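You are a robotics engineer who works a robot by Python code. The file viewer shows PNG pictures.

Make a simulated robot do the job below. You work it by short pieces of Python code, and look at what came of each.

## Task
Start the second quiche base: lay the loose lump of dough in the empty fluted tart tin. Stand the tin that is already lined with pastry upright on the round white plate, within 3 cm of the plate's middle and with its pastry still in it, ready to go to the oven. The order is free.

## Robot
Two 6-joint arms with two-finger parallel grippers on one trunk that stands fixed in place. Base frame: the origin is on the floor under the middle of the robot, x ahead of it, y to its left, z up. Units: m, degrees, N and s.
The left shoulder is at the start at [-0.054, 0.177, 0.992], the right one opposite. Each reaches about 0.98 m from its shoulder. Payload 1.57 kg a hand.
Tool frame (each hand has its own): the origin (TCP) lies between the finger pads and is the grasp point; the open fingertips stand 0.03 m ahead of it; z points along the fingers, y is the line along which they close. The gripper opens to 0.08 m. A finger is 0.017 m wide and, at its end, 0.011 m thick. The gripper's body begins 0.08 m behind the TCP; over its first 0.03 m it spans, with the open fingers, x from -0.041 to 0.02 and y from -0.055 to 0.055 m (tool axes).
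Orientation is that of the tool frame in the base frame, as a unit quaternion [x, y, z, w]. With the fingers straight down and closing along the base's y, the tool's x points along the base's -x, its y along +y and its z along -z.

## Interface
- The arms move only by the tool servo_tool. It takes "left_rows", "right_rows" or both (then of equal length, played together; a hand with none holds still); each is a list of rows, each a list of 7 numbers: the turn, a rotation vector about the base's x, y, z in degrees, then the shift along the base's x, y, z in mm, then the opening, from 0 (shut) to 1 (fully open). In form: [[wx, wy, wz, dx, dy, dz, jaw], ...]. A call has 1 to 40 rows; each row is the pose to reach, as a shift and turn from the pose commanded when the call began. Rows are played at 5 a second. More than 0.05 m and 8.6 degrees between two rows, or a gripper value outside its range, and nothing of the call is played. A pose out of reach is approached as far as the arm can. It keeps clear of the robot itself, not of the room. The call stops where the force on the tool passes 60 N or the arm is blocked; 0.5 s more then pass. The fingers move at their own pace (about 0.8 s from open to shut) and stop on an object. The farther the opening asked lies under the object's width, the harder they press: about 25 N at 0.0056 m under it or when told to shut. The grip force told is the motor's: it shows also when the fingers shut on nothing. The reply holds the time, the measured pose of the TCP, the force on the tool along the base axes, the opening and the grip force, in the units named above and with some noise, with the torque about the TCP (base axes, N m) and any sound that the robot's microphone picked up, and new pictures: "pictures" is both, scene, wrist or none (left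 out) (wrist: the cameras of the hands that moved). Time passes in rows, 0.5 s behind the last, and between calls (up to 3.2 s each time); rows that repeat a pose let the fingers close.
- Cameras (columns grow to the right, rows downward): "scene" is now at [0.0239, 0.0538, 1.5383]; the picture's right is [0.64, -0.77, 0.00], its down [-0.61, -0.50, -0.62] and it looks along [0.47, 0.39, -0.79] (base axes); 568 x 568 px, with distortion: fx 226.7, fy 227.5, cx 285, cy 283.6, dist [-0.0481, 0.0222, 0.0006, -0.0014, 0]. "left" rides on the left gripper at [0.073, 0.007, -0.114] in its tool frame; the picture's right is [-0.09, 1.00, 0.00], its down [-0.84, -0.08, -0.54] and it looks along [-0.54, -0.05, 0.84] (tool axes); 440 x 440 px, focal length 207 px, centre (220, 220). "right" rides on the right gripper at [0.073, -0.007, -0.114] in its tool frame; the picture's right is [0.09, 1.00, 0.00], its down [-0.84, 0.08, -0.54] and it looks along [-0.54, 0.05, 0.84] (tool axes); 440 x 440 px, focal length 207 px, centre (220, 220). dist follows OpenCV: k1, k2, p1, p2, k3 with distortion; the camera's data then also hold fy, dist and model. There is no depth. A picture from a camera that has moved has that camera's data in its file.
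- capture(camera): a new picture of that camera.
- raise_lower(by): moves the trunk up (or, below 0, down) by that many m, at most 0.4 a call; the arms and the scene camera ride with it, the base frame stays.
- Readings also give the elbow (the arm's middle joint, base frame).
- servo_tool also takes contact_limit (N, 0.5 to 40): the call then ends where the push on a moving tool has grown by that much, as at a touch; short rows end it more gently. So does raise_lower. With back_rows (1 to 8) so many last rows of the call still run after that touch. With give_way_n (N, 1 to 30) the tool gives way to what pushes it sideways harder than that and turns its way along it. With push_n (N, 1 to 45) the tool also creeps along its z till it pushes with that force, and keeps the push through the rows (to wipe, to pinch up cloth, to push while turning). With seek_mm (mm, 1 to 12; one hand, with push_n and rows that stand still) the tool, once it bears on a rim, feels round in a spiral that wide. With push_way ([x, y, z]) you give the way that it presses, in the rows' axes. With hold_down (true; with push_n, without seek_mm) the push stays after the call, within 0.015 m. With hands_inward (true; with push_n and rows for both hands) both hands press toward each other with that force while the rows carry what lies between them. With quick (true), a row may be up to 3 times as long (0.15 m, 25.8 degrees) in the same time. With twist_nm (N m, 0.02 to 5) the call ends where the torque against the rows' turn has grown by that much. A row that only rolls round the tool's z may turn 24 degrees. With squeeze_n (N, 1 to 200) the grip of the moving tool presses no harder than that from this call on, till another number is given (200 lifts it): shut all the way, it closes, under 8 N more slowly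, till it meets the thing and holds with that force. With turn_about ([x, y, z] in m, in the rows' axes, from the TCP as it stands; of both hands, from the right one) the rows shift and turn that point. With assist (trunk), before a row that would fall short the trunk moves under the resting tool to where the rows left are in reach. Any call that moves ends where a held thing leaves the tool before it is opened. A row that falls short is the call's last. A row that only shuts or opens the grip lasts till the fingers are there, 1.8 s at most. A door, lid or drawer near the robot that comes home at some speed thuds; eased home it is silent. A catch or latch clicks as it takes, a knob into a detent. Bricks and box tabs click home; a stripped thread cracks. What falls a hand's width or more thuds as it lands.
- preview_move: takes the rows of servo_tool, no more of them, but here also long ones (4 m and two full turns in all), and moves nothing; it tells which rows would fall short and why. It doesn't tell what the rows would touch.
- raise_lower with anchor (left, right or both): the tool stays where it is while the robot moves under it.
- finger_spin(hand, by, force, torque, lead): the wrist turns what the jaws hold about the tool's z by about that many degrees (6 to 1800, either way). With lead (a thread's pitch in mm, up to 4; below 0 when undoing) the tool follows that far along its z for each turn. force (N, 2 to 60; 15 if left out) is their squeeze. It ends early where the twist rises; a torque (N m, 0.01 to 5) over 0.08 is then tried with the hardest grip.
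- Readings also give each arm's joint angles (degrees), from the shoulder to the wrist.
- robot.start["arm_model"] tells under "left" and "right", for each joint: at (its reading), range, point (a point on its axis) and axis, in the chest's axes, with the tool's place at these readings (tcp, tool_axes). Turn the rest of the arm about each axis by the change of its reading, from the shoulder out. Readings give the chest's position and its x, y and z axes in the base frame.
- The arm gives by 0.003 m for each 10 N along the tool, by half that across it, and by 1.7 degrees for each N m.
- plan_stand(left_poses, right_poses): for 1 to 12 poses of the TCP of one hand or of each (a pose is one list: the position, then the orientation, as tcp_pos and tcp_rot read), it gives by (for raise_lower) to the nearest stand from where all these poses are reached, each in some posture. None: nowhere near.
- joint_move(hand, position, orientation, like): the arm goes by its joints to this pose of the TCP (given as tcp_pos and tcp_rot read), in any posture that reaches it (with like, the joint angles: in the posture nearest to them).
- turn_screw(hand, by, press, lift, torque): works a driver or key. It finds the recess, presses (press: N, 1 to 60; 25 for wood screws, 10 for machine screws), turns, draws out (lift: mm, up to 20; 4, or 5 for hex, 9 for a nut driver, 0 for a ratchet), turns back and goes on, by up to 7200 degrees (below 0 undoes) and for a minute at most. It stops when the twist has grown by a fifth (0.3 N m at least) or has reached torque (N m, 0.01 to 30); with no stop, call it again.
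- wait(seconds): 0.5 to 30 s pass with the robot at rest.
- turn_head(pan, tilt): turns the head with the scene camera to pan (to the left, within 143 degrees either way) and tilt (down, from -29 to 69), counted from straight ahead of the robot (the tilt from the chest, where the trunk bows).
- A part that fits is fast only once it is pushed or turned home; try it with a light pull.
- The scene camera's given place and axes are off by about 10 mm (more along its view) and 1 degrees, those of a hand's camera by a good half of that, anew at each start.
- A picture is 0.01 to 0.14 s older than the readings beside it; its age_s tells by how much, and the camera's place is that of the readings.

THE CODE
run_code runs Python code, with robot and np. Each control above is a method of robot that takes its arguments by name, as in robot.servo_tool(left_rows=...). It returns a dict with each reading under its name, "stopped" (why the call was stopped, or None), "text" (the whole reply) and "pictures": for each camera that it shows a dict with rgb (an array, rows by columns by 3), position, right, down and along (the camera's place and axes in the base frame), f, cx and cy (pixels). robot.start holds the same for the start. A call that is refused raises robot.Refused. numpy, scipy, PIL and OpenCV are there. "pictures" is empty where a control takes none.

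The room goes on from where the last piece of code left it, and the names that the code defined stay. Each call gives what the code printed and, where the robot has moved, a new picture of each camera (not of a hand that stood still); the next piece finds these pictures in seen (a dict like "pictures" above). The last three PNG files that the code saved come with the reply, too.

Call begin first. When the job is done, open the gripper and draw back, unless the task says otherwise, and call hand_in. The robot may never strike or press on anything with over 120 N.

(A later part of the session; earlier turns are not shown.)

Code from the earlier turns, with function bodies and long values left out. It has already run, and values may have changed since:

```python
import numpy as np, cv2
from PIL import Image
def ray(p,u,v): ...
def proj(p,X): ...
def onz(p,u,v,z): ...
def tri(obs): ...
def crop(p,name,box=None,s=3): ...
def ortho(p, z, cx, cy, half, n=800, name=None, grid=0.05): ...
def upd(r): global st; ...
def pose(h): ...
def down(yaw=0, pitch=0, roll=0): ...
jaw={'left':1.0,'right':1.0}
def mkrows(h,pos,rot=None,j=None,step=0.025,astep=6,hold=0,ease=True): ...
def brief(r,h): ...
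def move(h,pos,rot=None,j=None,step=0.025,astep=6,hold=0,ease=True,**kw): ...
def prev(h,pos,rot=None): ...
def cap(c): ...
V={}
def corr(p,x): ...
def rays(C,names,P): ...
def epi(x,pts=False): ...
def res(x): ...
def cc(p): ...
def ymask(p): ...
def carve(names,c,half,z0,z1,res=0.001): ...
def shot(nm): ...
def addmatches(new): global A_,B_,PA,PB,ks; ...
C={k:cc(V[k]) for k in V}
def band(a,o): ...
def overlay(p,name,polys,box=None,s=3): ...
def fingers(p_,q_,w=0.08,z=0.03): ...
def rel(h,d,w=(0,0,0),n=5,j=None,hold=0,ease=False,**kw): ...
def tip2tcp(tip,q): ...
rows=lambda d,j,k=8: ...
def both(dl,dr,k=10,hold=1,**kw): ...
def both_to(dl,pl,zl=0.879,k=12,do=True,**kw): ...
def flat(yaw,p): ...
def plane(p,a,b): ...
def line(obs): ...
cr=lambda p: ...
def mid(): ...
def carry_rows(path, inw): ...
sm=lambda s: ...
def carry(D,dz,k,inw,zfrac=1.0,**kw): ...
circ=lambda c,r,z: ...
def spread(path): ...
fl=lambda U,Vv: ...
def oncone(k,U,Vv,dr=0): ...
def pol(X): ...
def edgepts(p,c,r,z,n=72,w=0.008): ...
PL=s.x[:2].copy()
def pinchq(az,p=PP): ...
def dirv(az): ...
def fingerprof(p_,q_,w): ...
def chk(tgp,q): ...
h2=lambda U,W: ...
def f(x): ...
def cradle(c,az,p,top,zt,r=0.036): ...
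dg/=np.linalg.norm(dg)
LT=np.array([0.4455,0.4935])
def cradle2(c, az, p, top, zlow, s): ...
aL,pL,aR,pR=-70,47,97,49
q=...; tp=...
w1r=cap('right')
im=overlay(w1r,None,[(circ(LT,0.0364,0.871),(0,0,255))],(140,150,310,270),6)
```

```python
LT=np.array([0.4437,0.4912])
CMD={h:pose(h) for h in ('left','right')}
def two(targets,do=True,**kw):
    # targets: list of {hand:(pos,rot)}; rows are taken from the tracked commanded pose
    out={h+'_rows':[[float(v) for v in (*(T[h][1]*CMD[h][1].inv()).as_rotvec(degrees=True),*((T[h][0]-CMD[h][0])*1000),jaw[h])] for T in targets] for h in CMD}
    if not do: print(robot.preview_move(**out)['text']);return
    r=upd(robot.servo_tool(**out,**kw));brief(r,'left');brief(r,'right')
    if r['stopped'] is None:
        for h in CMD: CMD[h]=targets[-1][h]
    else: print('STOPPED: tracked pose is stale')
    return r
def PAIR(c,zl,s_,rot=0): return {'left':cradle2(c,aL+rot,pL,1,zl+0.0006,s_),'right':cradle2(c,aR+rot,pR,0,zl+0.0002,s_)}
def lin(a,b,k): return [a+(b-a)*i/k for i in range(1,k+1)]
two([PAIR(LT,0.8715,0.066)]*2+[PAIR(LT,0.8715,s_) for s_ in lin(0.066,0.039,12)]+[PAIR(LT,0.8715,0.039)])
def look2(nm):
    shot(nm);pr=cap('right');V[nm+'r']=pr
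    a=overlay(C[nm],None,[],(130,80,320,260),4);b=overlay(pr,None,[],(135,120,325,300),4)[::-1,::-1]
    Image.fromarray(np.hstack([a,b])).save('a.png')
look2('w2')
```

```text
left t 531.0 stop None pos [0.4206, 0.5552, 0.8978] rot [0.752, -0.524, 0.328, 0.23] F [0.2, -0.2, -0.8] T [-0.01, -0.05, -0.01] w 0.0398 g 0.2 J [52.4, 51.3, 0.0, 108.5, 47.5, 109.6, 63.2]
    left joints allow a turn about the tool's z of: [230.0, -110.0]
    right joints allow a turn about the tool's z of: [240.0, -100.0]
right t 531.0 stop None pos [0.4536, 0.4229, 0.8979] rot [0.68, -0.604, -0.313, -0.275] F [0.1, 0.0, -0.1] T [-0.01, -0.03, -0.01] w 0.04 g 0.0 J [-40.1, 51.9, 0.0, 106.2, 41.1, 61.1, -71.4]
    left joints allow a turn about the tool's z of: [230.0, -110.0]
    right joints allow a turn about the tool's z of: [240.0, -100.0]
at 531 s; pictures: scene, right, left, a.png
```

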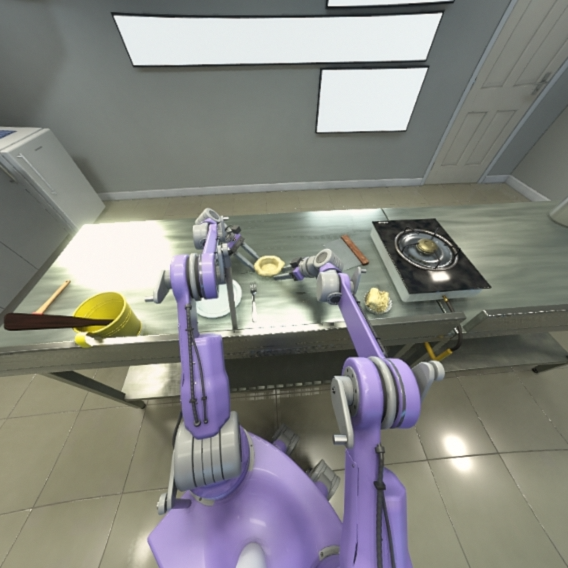

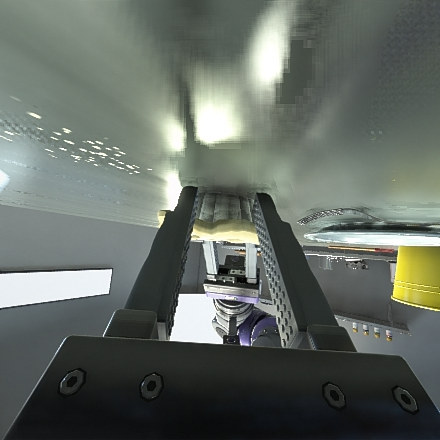

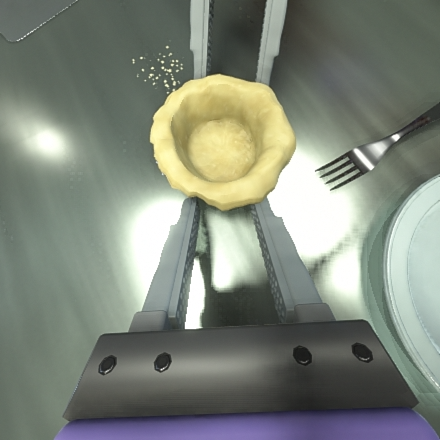

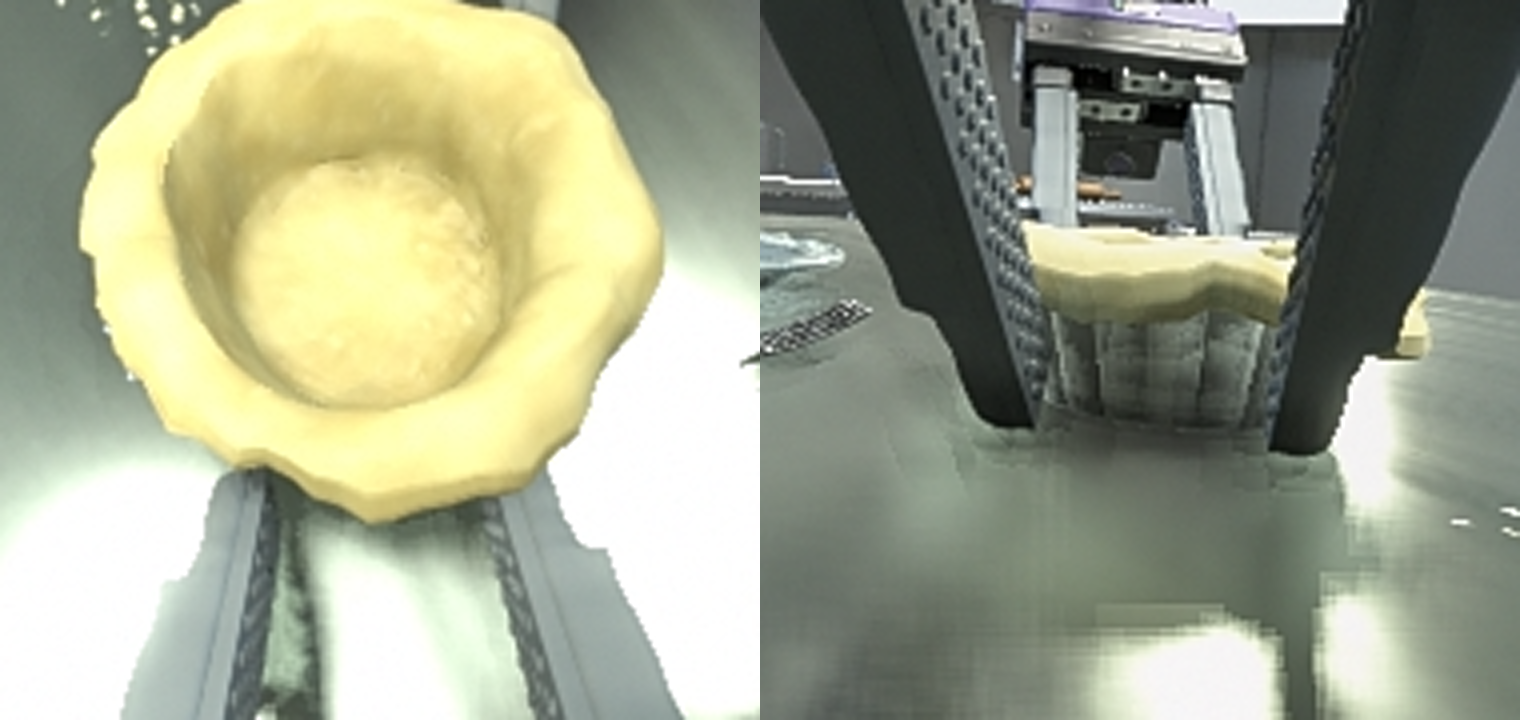

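```python
s_now=0.039
for k in range(6):
    r=two([PAIR(LT,0.8715,s_) for s_ in lin(s_now,s_now-0.002,3)]+[PAIR(LT,0.8715,s_now-0.002)]*3);s_now-=0.002
    fL=-np.array(r['left_contact_force'])@dirv(aL);fR=-np.array(r['right_contact_force'])@dirv(aR)
    print('s',round(s_now,4),'push',round(fL,1),round(fR,1))
    if (fL+fR)/2>4.5 or r['stopped']: break
look2('w3')
```

```text
left t 532.3 stop None pos [0.4207, 0.5528, 0.897] rot [0.752, -0.524, 0.328, 0.23] F [0.5, -0.1, 0.2] T [0.0, 0.0, 0.0] w 0.0398 g 0.1 J [52.3, 51.1, 0.0, 108.8, 47.5, 109.5, 63.2]
    left joints allow a turn about the tool's z of: [230.0, -110.0]
    right joints allow a turn about the tool's z of: [240.0, -100.0]
right t 532.3 stop None pos [0.4528, 0.4251, 0.8977] rot [0.68, -0.604, -0.313, -0.275] F [-0.1, 0.6, 0.0] T [0.0, 0.02, -0.03] w 0.04 g 0.1 J [-40.3, 52.1, 0.0, 106.1, 41.0, 61.0, -71.3]
    left joints allow a turn about the tool's z of: [230.0, -110.0]
    right joints allow a turn about the tool's z of: [240.0, -100.0]
s 0.037 push -0.3 -0.6
left t 533.6 stop None pos [0.422, 0.5513, 0.8975] rot [0.752, -0.525, 0.327, 0.23] F [-1.2, 1.4, -0.4] T [0.0, 0.01, -0.06] w 0.0402 g 0.4 J [52.1, 51.1, 0.0, 108.8, 47.5, 109.3, 63.3]
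    left joints allow a turn about the tool's z of: [230.0, -110.0]
    right joints allow a turn about the tool's z of: [240.0, -100.0]
right t 533.6 stop None pos [0.4521, 0.4273, 0.8976] rot [0.68, -0.604, -0.313, -0.275] F [0.8, -1.4, -0.3] T [-0.05, -0.01, -0.01] w 0.0399 g 0.1 J [-40.4, 52.2, 0.0, 105.8, 40.9, 60.8, -71.1]
    left joints allow a turn about the tool's z of: [230.0, -110.0]
    right joints allow a turn about the tool's z of: [240.0, -100.0]
s 0.035 push 1.7 1.5
left t 534.9 stop None pos [0.4233, 0.5498, 0.8988] rot [0.752, -0.524, 0.328, 0.229] F [-1.0, 4.7, -0.6] T [0.09, 0.01, 0.02] w 0.0403 g 0.7 J [52.1, 50.7, 0.0, 108.9, 47.4, 109.2, 63.4]
    left joints allow a turn about the tool's z of: [230.0, -100.0]
    right joints allow a turn about the tool's z of: [240.0, -100.0]
right t 534.9 stop None pos [0.4531, 0.4295, 0.8965] rot [0.68, -0.604, -0.312, -0.274] F [1.0, -4.1, -0.2] T [-0.04, -0.04, -0.04] w 0.0401 g 0.6 J [-40.6, 52.5, 0.0, 105.7, 40.7, 60.7, -70.9]
    left joints allow a turn about the tool's z of: [230.0, -100.0]
    right joints allow a turn about the tool's z of: [240.0, -100.0]
s 0.033 push 4.8 4.2
left t 536.2 stop None pos [0.4229, 0.5493, 0.8971] rot [0.754, -0.523, 0.326, 0.228] F [-1.6, 7.4, -0.3] T [0.12, 0.02, 0.03] w 0.0404 g 1.8 J [52.0, 50.5, 0.0, 109.0, 47.4, 109.0, 63.5]
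    left joints allow a turn about the tool's z of: [230.0, -100.0]
    right joints allow a turn about the tool's z of: [240.0, -100.0]
right t 536.2 stop None pos [0.4534, 0.4297, 0.8967] rot [0.679, -0.605, -0.311, -0.275] F [2.7, -6.9, 0.5] T [-0.11, -0.01, -0.04] w 0.0405 g 2.1 J [-40.6, 52.6, 0.0, 105.5, 40.6, 60.7, -70.8]
    left joints allow a turn about the tool's z of: [230.0, -100.0]
    right joints allow a turn about the tool's z of: [240.0, -100.0]
s 0.031 push 7.5 7.2
at 536 s; pictures: scene, right, left, a.png
```

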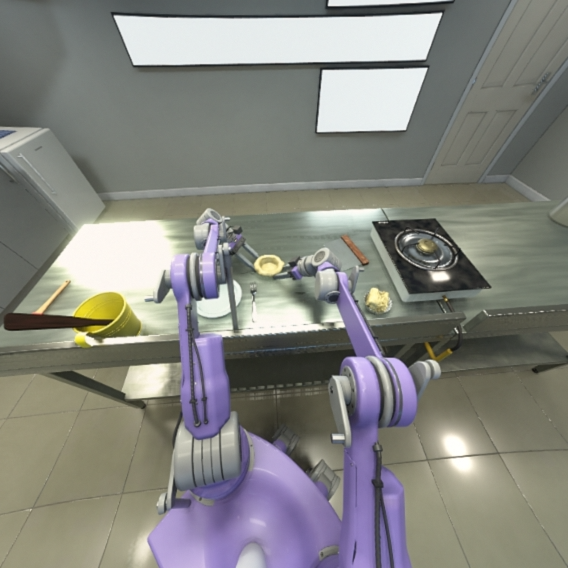

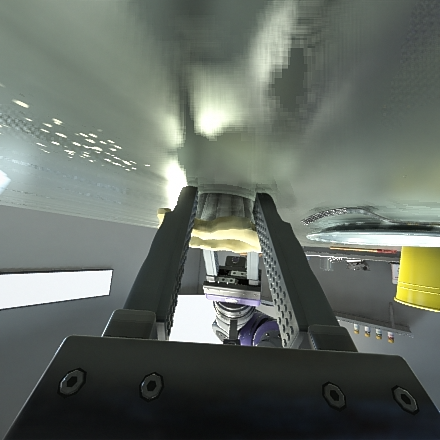

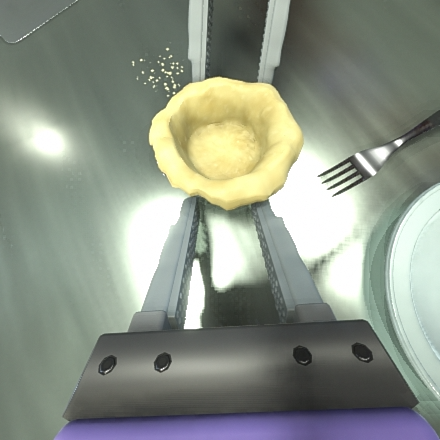

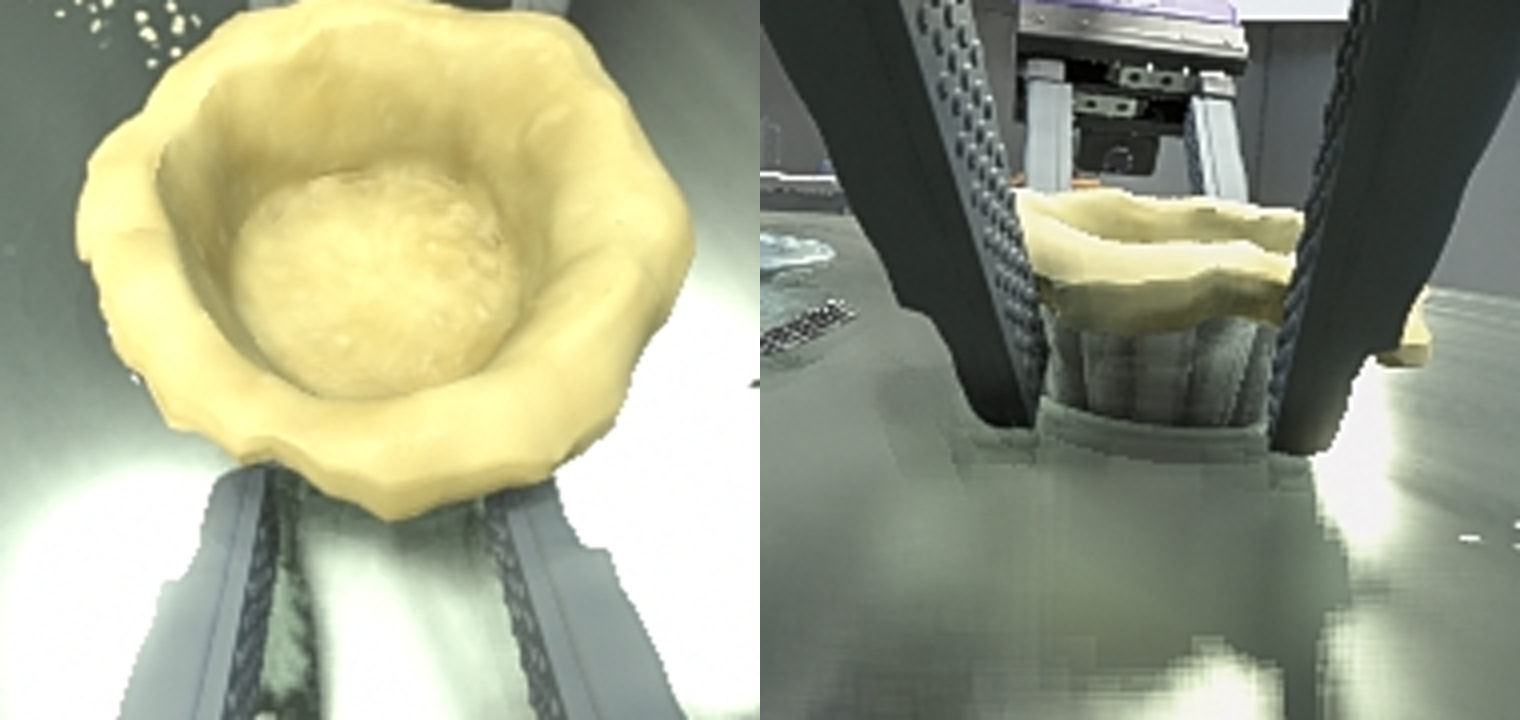

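```python
r=upd(robot.wait(seconds=2));brief(r,'left');brief(r,'right')
look2('w4')
crop(cap('scene'),'b.png',(225,225,325,305),8)
```

```text
left t 538.2 stop None pos [0.4229, 0.5493, 0.8971] rot [0.754, -0.523, 0.326, 0.228] F [-2.0, 7.1, -0.2] T [0.14, 0.06, 0.04] w 0.0404 g 1.6 J [52.0, 50.5, 0.0, 109.0, 47.4, 109.0, 63.5]
right t 538.2 stop None pos [0.4534, 0.4297, 0.8967] rot [0.679, -0.605, -0.311, -0.275] F [2.0, -7.2, 0.2] T [-0.08, -0.03, -0.05] w 0.0405 g 1.7 J [-40.6, 52.5, 0.0, 105.5, 40.6, 60.7, -70.8]
at 538 s; pictures: scene, a.png, b.png
```

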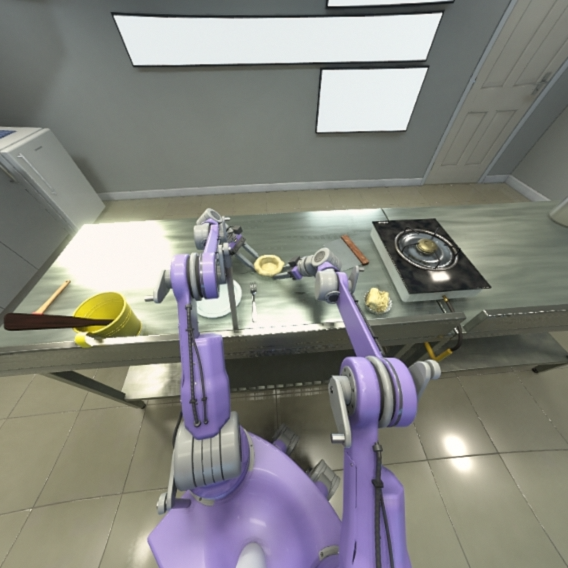

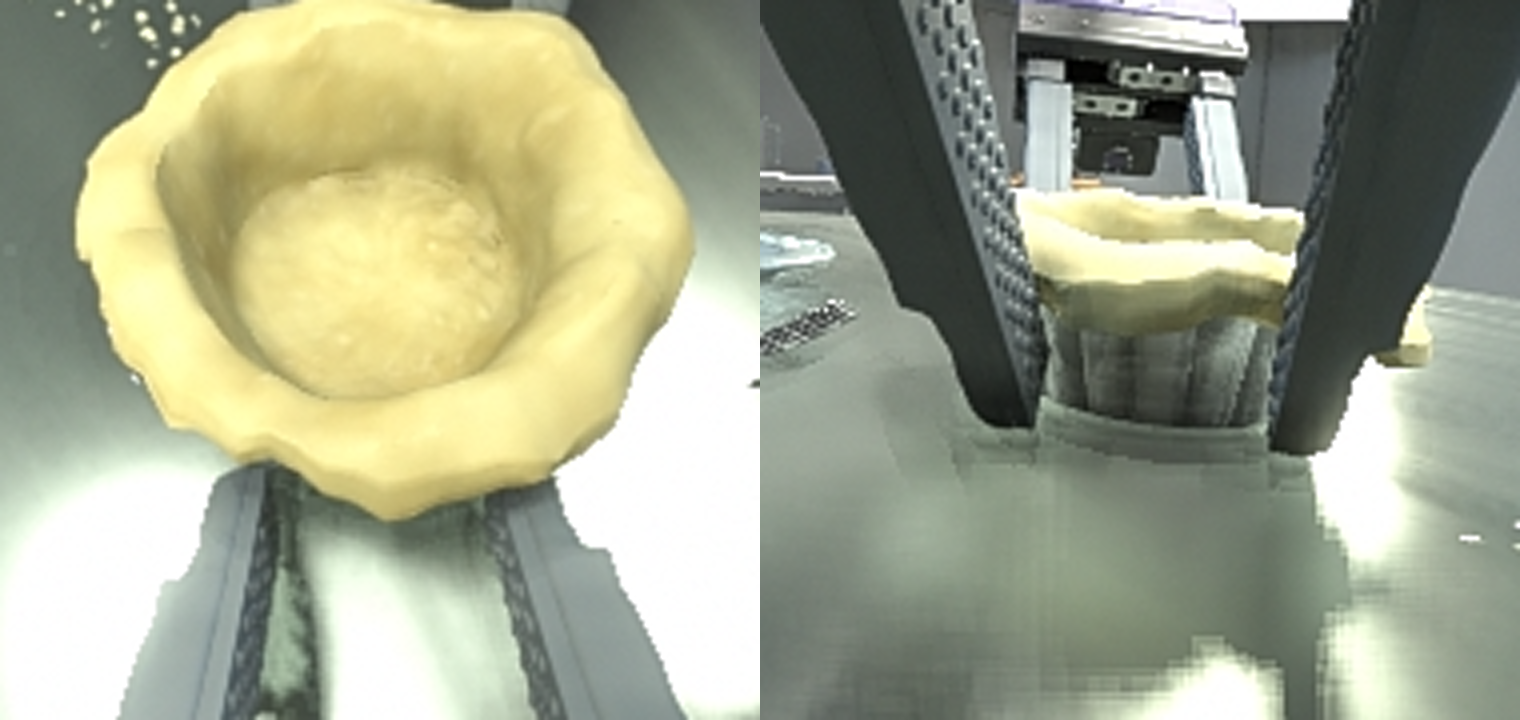

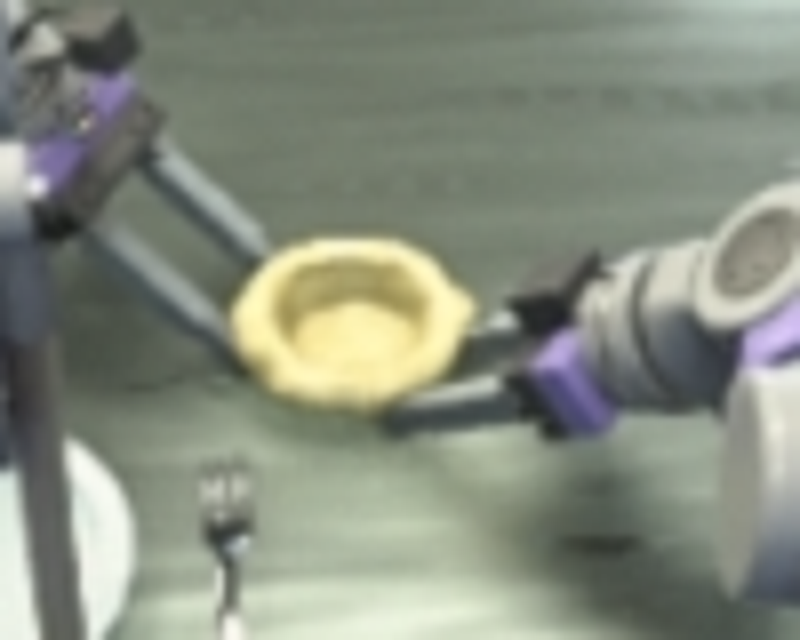

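```python
def PAIR(c,zl,s_,rot=0,dzr=0): return {'left':cradle2(c,aL+rot,pL,1,zl+0.0006,s_),'right':cradle2(c,aR+rot,pR,0,zl+0.0002+dzr,s_)}
k=10
two([PAIR(LT,0.8715+0.013*sm(i/k),s_now,0,0.005*sm(i/k)) for i in range(1,k+1)]+[PAIR(LT,0.8845,s_now,0,0.005)])
look2('w5')
```

```text
left t 540.7 stop None pos [0.4226, 0.5486, 0.9095] rot [0.754, -0.523, 0.326, 0.228] F [-0.1, 5.2, -1.9] T [0.09, 0.03, 0.08] w 0.0404 g 0.6 J [52.1, 49.5, 0.0, 107.6, 47.4, 109.1, 63.5]
    left joints allow a turn about the tool's z of: [230.0, -100.0]
    right joints allow a turn about the tool's z of: [240.0, -100.0]
right t 540.7 stop None pos [0.4524, 0.429, 0.9161] rot [0.68, -0.604, -0.313, -0.274] F [0.8, -6.6, -0.8] T [-0.09, 0.0, 0.01] w 0.0406 g 1.7 J [-40.7, 51.2, 0.0, 103.4, 40.6, 60.7, -70.8]
    left joints allow a turn about the tool's z of: [230.0, -100.0]
    right joints allow a turn about the tool's z of: [240.0, -100.0]
at 541 s; pictures: scene, right, left, a.png
```

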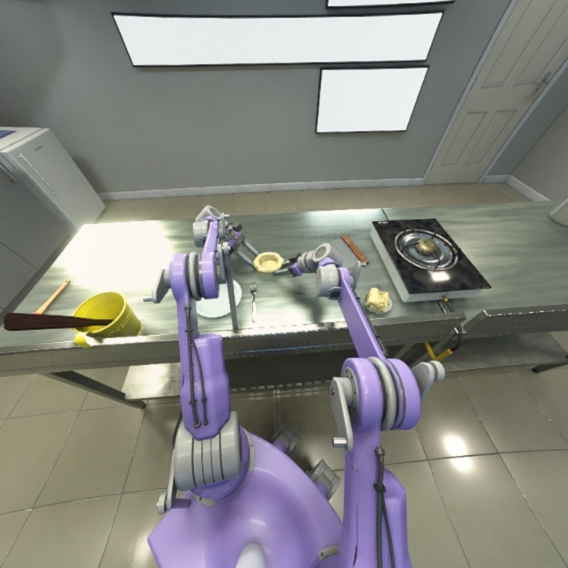

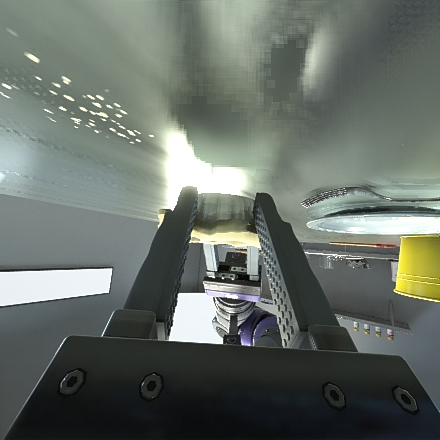

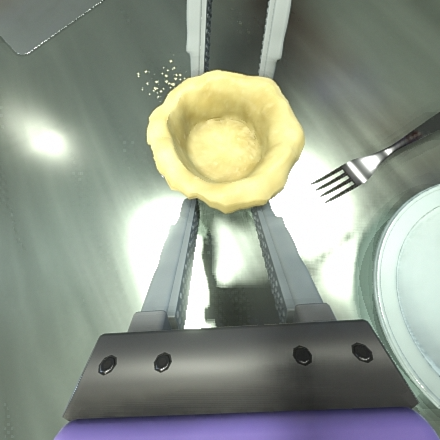

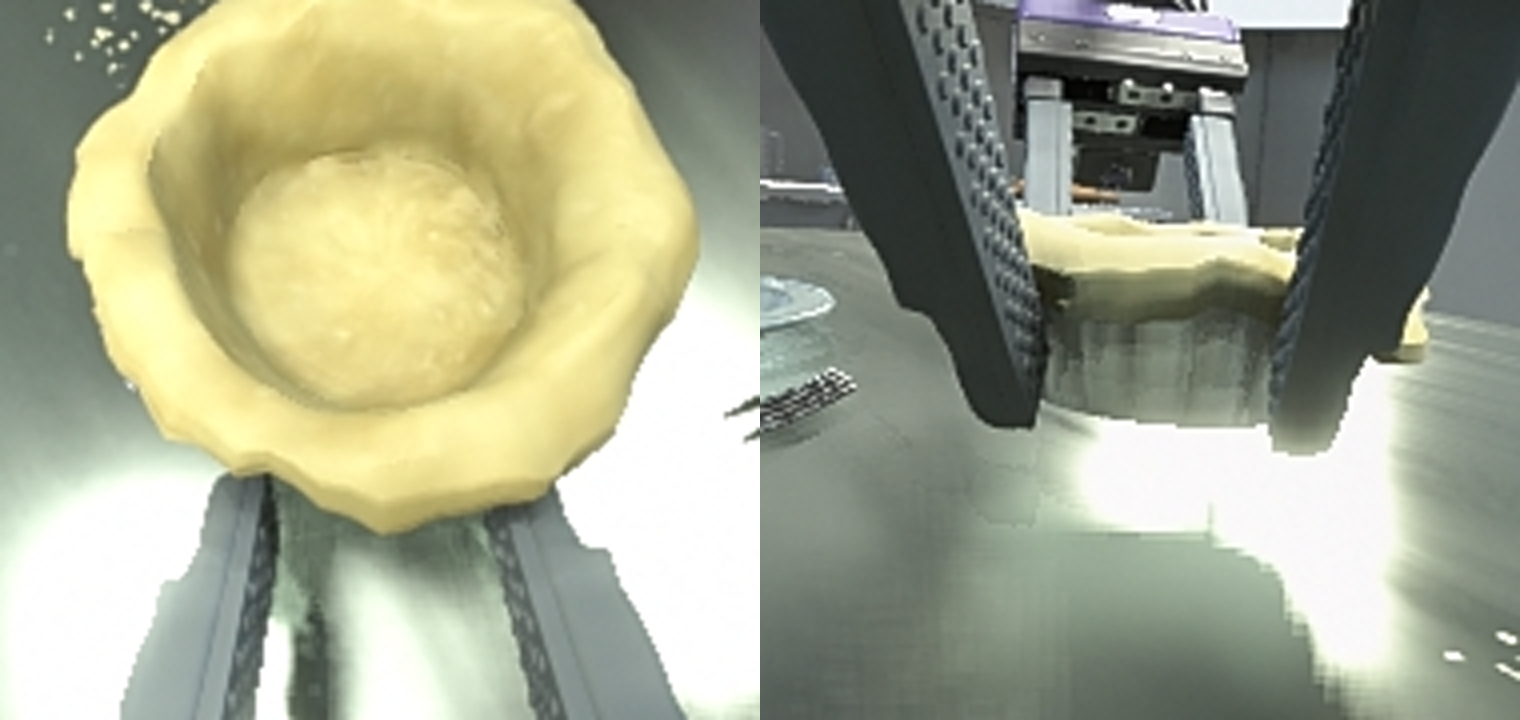

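```python
PL=np.array([0.2237,0.541]);ROT=23
def at(u,zl): return PAIR(LT+(PL-LT)*u,zl,s_now,ROT*u,0.005)
two([at(i/20,0.903) for i in range(0,21)]+[at(1,0.885),at(1,0.875)],do=False)
two([at(0,0.8845+(0.903-0.8845)*sm(i/8)) for i in range(1,9)]+[at(0.5*sm(i/28),0.903) for i in range(1,29)])
look2('w6')
```

```text
every row is in reach
left t 548.4 stop None pos [0.3031, 0.567, 0.9306] rot [0.801, -0.447, 0.348, 0.193] F [-0.8, 1.2, -0.7] T [0.02, -0.01, 0.0] w 0.0402 g 0.4 J [64.0, 37.0, 0.0, 117.9, 48.3, 110.3, 63.9]
    left joints allow a turn about the tool's z of: [230.0, -100.0]
    right joints allow a turn about the tool's z of: [240.0, -90.0]
right t 548.4 stop None pos [0.3543, 0.459, 0.9353] rot [0.738, -0.533, -0.338, -0.24] F [0.0, -1.5, -0.5] T [-0.07, -0.03, -0.05] w 0.0401 g 0.5 J [-47.1, 46.3, 0.0, 105.8, 41.0, 64.9, -74.1]
    left joints allow a turn about the tool's z of: [230.0, -100.0]
    right joints allow a turn about the tool's z of: [240.0, -90.0]
at 548 s; pictures: scene, right, left, a.png
```

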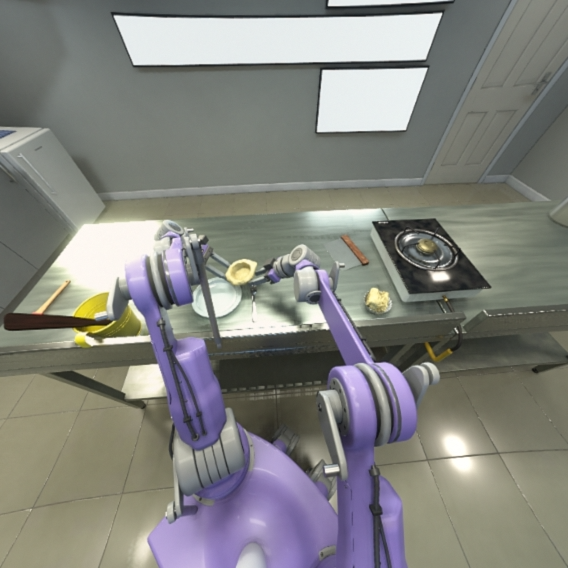

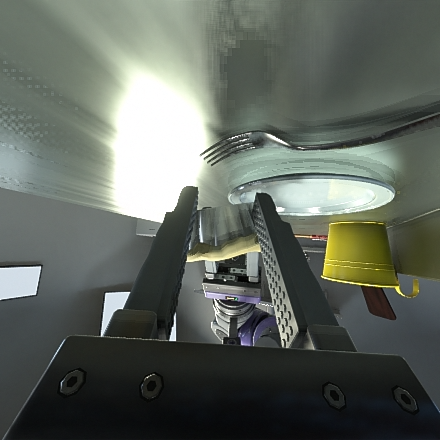

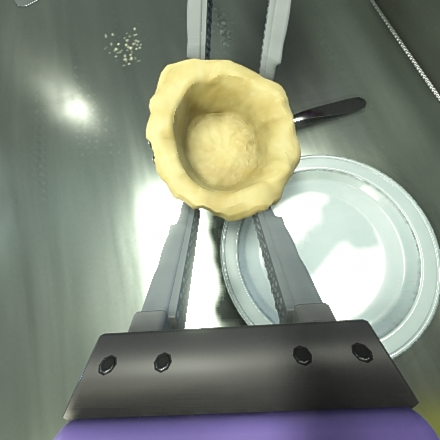

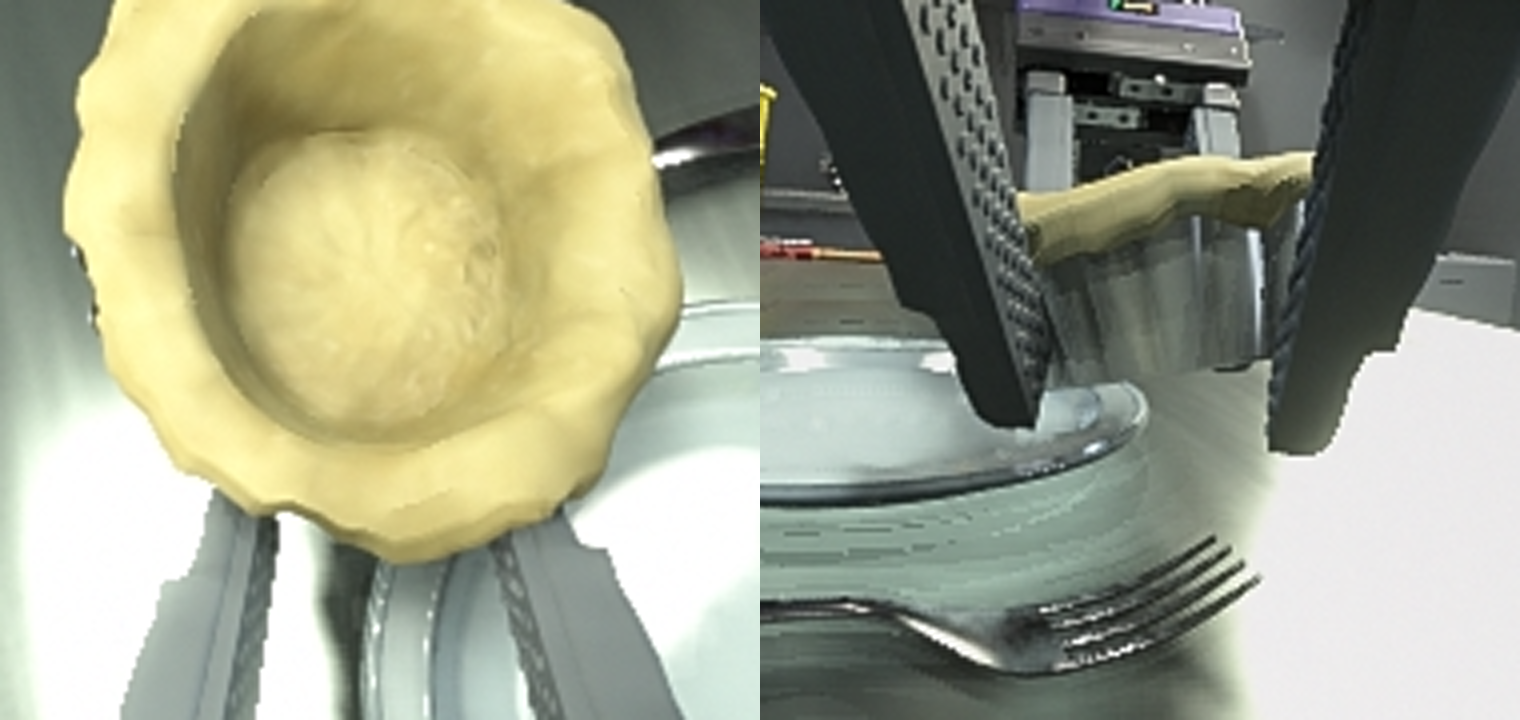

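```python
two([at(0.5+0.28*sm(i/18),0.903) for i in range(1,19)])
look2('w7')
```

```text
left t 552.5 stop None pos [0.236, 0.5764, 0.9295] rot [0.825, -0.402, 0.357, 0.175] F [0.5, 1.4, -0.3] T [0.02, 0.04, 0.02] w 0.04 g 0.8 J [71.5, 33.6, 0.0, 122.9, 48.7, 111.9, 63.8]
    left joints allow a turn about the tool's z of: [230.0, -100.0]
    right joints allow a turn about the tool's z of: [240.0, -90.0]
right t 552.5 stop None pos [0.2981, 0.4755, 0.9357] rot [0.767, -0.488, -0.351, -0.223] F [-0.7, -1.4, -0.3] T [-0.06, -0.03, 0.04] w 0.0401 g 0.3 J [-51.0, 45.2, 0.0, 107.7, 41.1, 67.0, -76.1]
    left joints allow a turn about the tool's z of: [230.0, -100.0]
    right joints allow a turn about the tool's z of: [240.0, -90.0]
at 552 s; pictures: scene, right, left, a.png
```

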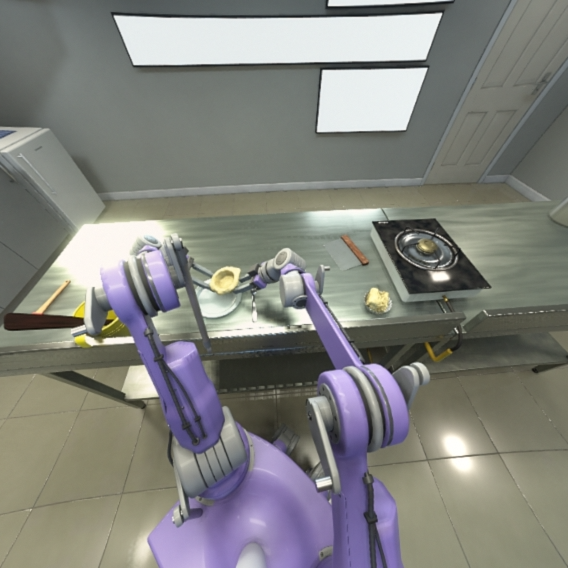

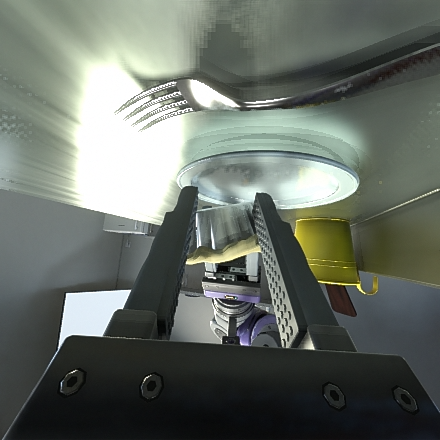

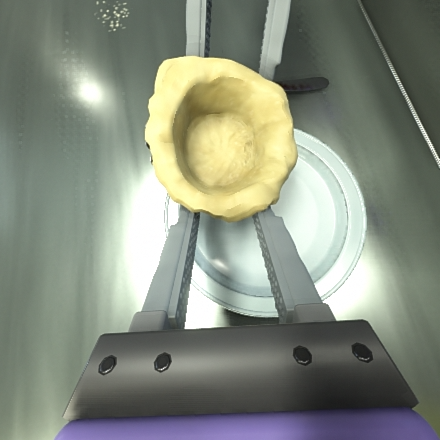

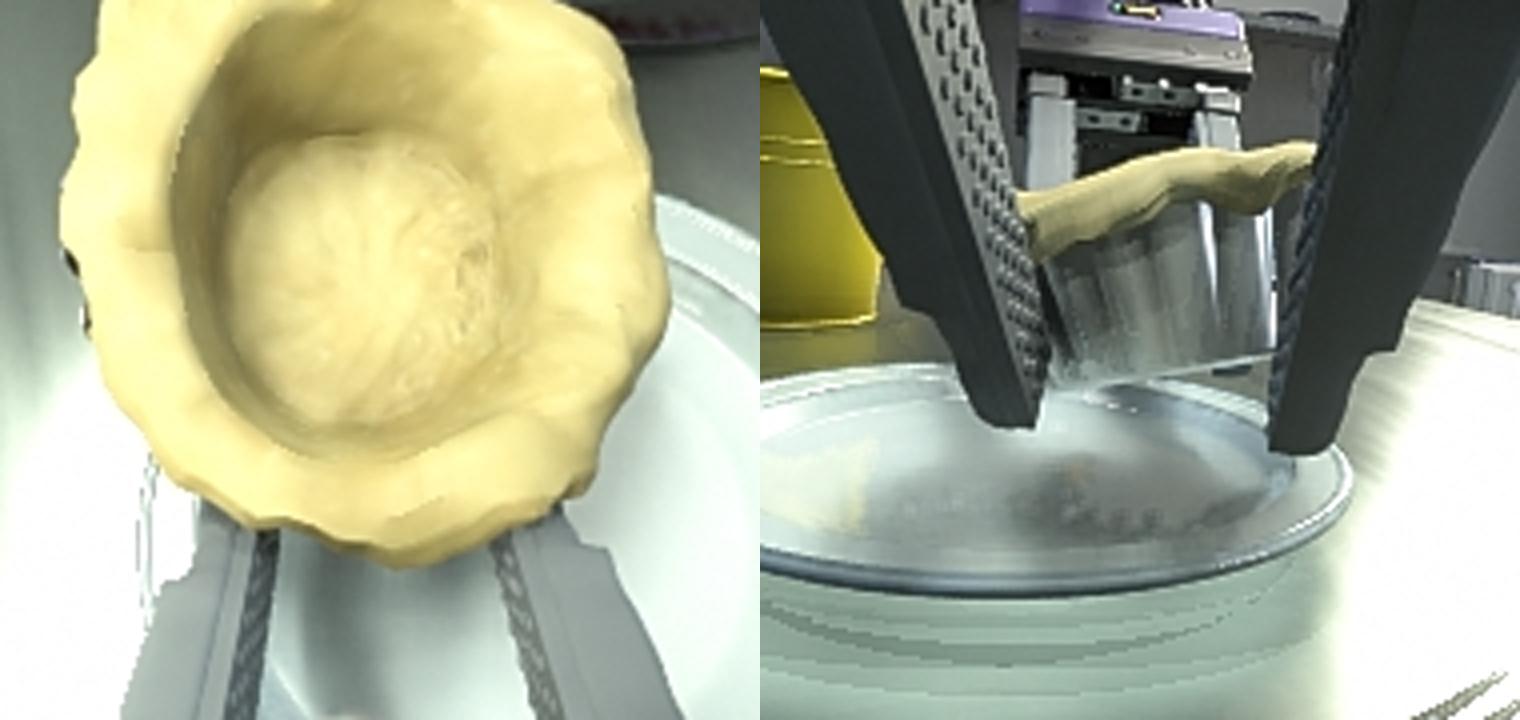

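```python
two([at(0.78+0.22*sm(i/16),0.903) for i in range(1,17)])
look2('w8')
crop(cap('scene'),'b.png',(40,220,300,360),4)
crop(V['w8r'],'c.png',(180,200,400,350),4)
```

```text
left t 556.0 stop None pos [0.1843, 0.5844, 0.9288] rot [0.841, -0.367, 0.365, 0.157] F [0.8, 2.1, -1.4] T [0.04, -0.01, 0.06] w 0.04 g 0.8 J [77.7, 32.0, 0.0, 126.1, 48.7, 113.3, 63.2]
    left joints allow a turn about the tool's z of: [230.0, -100.0]
    right joints allow a turn about the tool's z of: [250.0, -90.0]
right t 556.0 stop None pos [0.2551, 0.4901, 0.9333] rot [0.789, -0.454, -0.359, -0.206] F [1.1, -2.0, -0.7] T [-0.02, -0.02, 0.03] w 0.0401 g 0.4 J [-54.3, 45.2, 0.0, 108.6, 40.8, 68.7, -77.0]
    left joints allow a turn about the tool's z of: [230.0, -100.0]
    right joints allow a turn about the tool's z of: [250.0, -90.0]
at 556 s; pictures: scene, right, left, a.png, b.png, c.png
```

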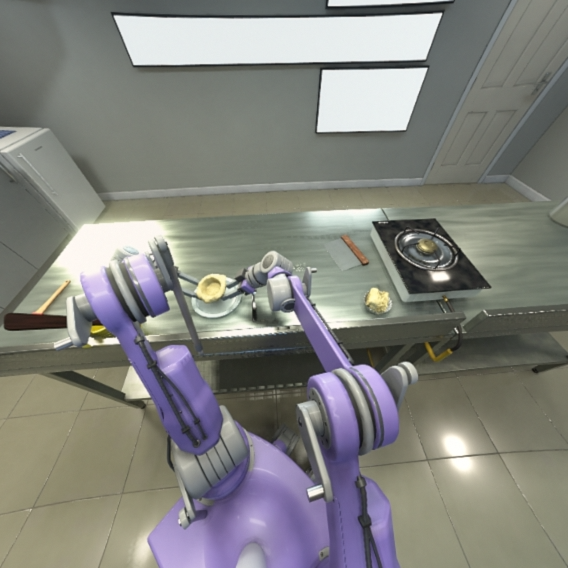

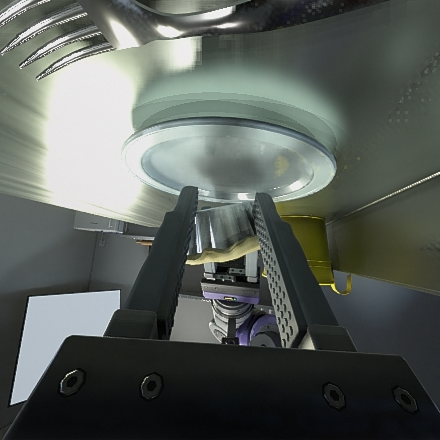

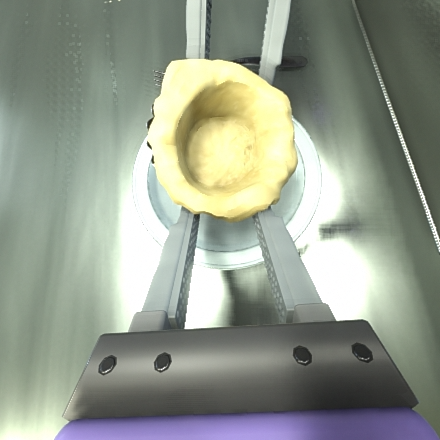

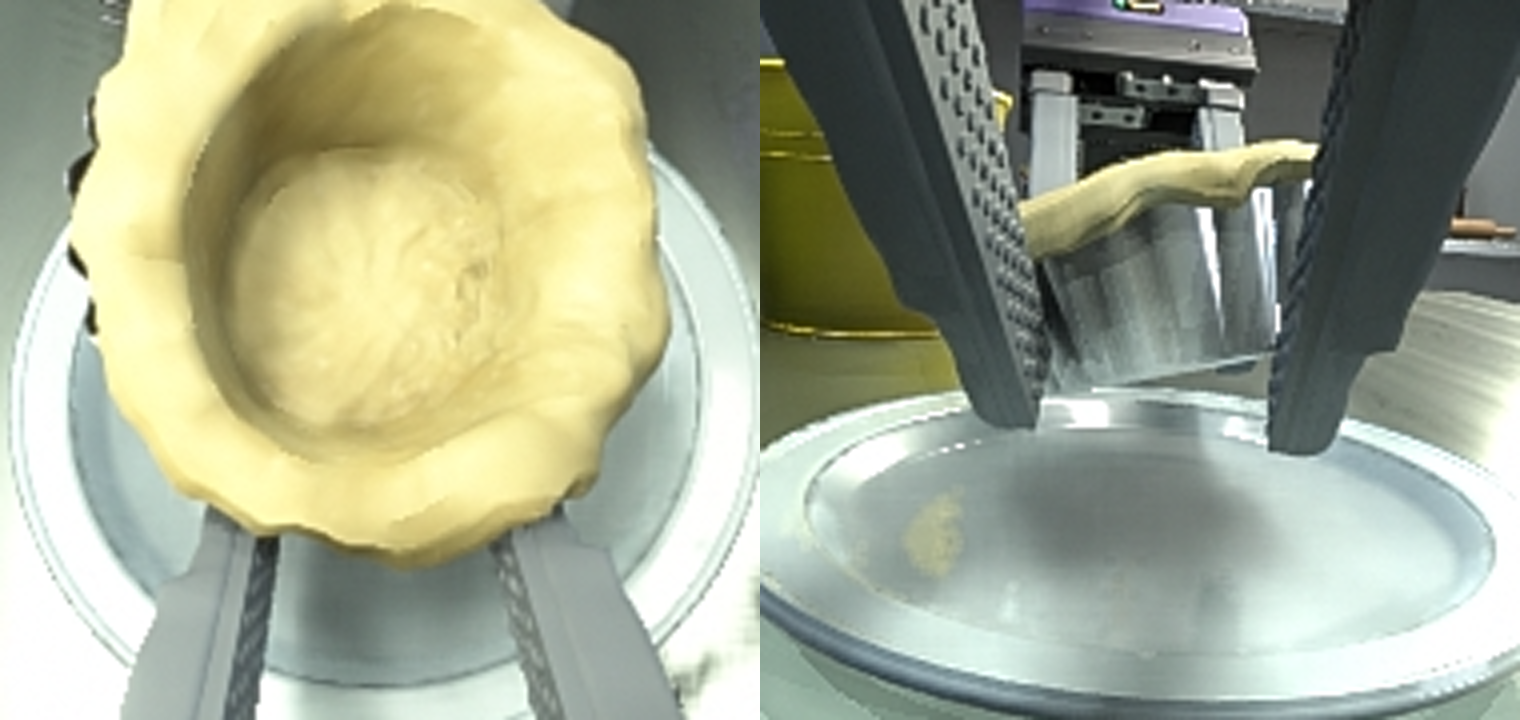

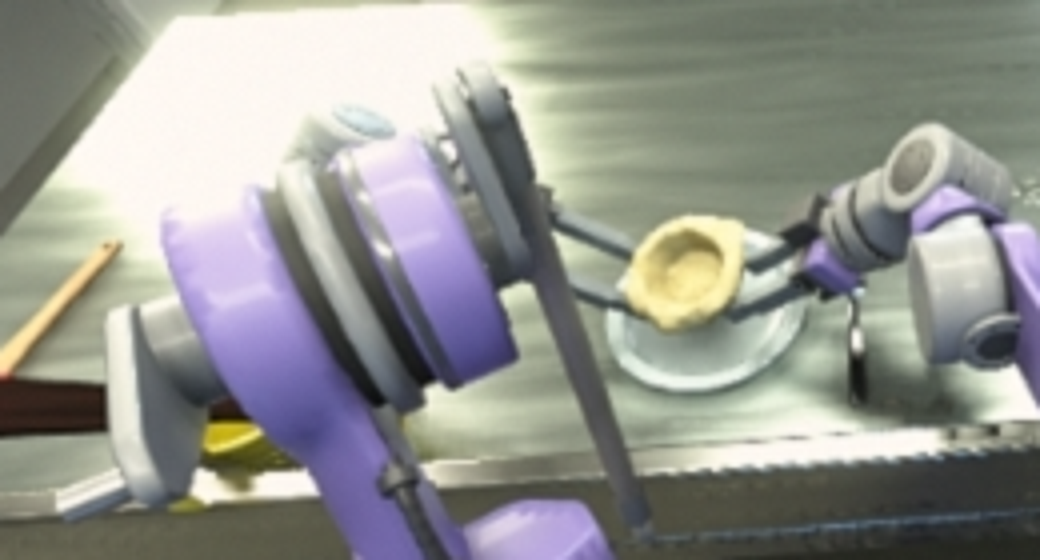

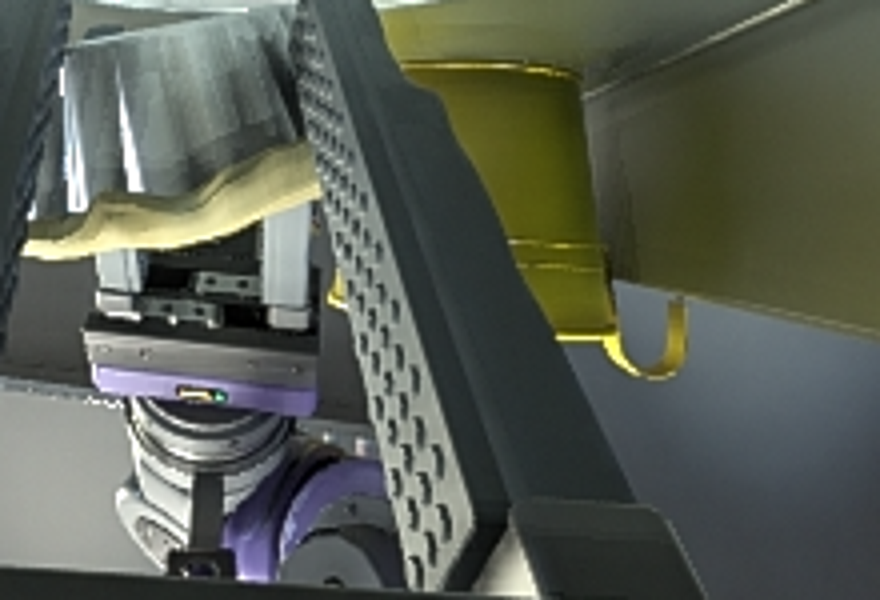

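```python
k=10
two([PAIR(PL,0.903-0.020*sm(i/k),s_now,ROT,0.005*(1-sm(i/k))) for i in range(1,k+1)])
look2('w9')
r=two([PAIR(PL,z,s_now,ROT,0) for z in lin(0.883,0.876,7)],contact_limit=3)
Image.open('a.png').save('b.png')
look2('x0')
```

```text
left t 558.3 stop None pos [0.1842, 0.5844, 0.9069] rot [0.841, -0.368, 0.365, 0.159] F [-1.0, 1.6, 0.2] T [0.01, 0.01, 0.03] w 0.0399 g 0.6 J [77.4, 34.3, 0.0, 129.2, 48.8, 113.1, 63.4]
    left joints allow a turn about the tool's z of: [230.0, -100.0]
    right joints allow a turn about the tool's z of: [250.0, -90.0]
right t 558.3 stop None pos [0.2531, 0.4897, 0.9107] rot [0.788, -0.455, -0.358, -0.207] F [0.3, -1.1, -0.4] T [-0.03, 0.01, 0.01] w 0.0401 g 0.4 J [-54.0, 46.9, 0.0, 111.8, 40.9, 68.8, -77.2]
    left joints allow a turn about the tool's z of: [230.0, -100.0]
    right joints allow a turn about the tool's z of: [250.0, -90.0]
left t 560.2 stop None pos [0.1849, 0.5839, 0.9021] rot [0.841, -0.367, 0.365, 0.158] F [-1.0, 2.1, -0.4] T [0.01, 0.03, 0.07] w 0.0402 g 0.2 J [77.2, 34.8, 0.0, 130.1, 48.8, 113.0, 63.5]
    left joints allow a turn about the tool's z of: [230.0, -100.0]
    right joints allow a turn about the tool's z of: [250.0, -90.0]
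right t 560.2 stop None pos [0.2526, 0.4896, 0.9032] rot [0.789, -0.454, -0.359, -0.206] F [0.3, -1.2, -0.3] T [-0.04, -0.02, 0.06] w 0.0401 g 0.2 J [-54.0, 47.6, 0.0, 112.6, 40.9, 68.8, -77.3]
    left joints allow a turn about the tool's z of: [230.0, -100.0]
    right joints allow a turn about the tool's z of: [250.0, -90.0]
at 560 s; pictures: scene, right, left, b.png, a.png
```

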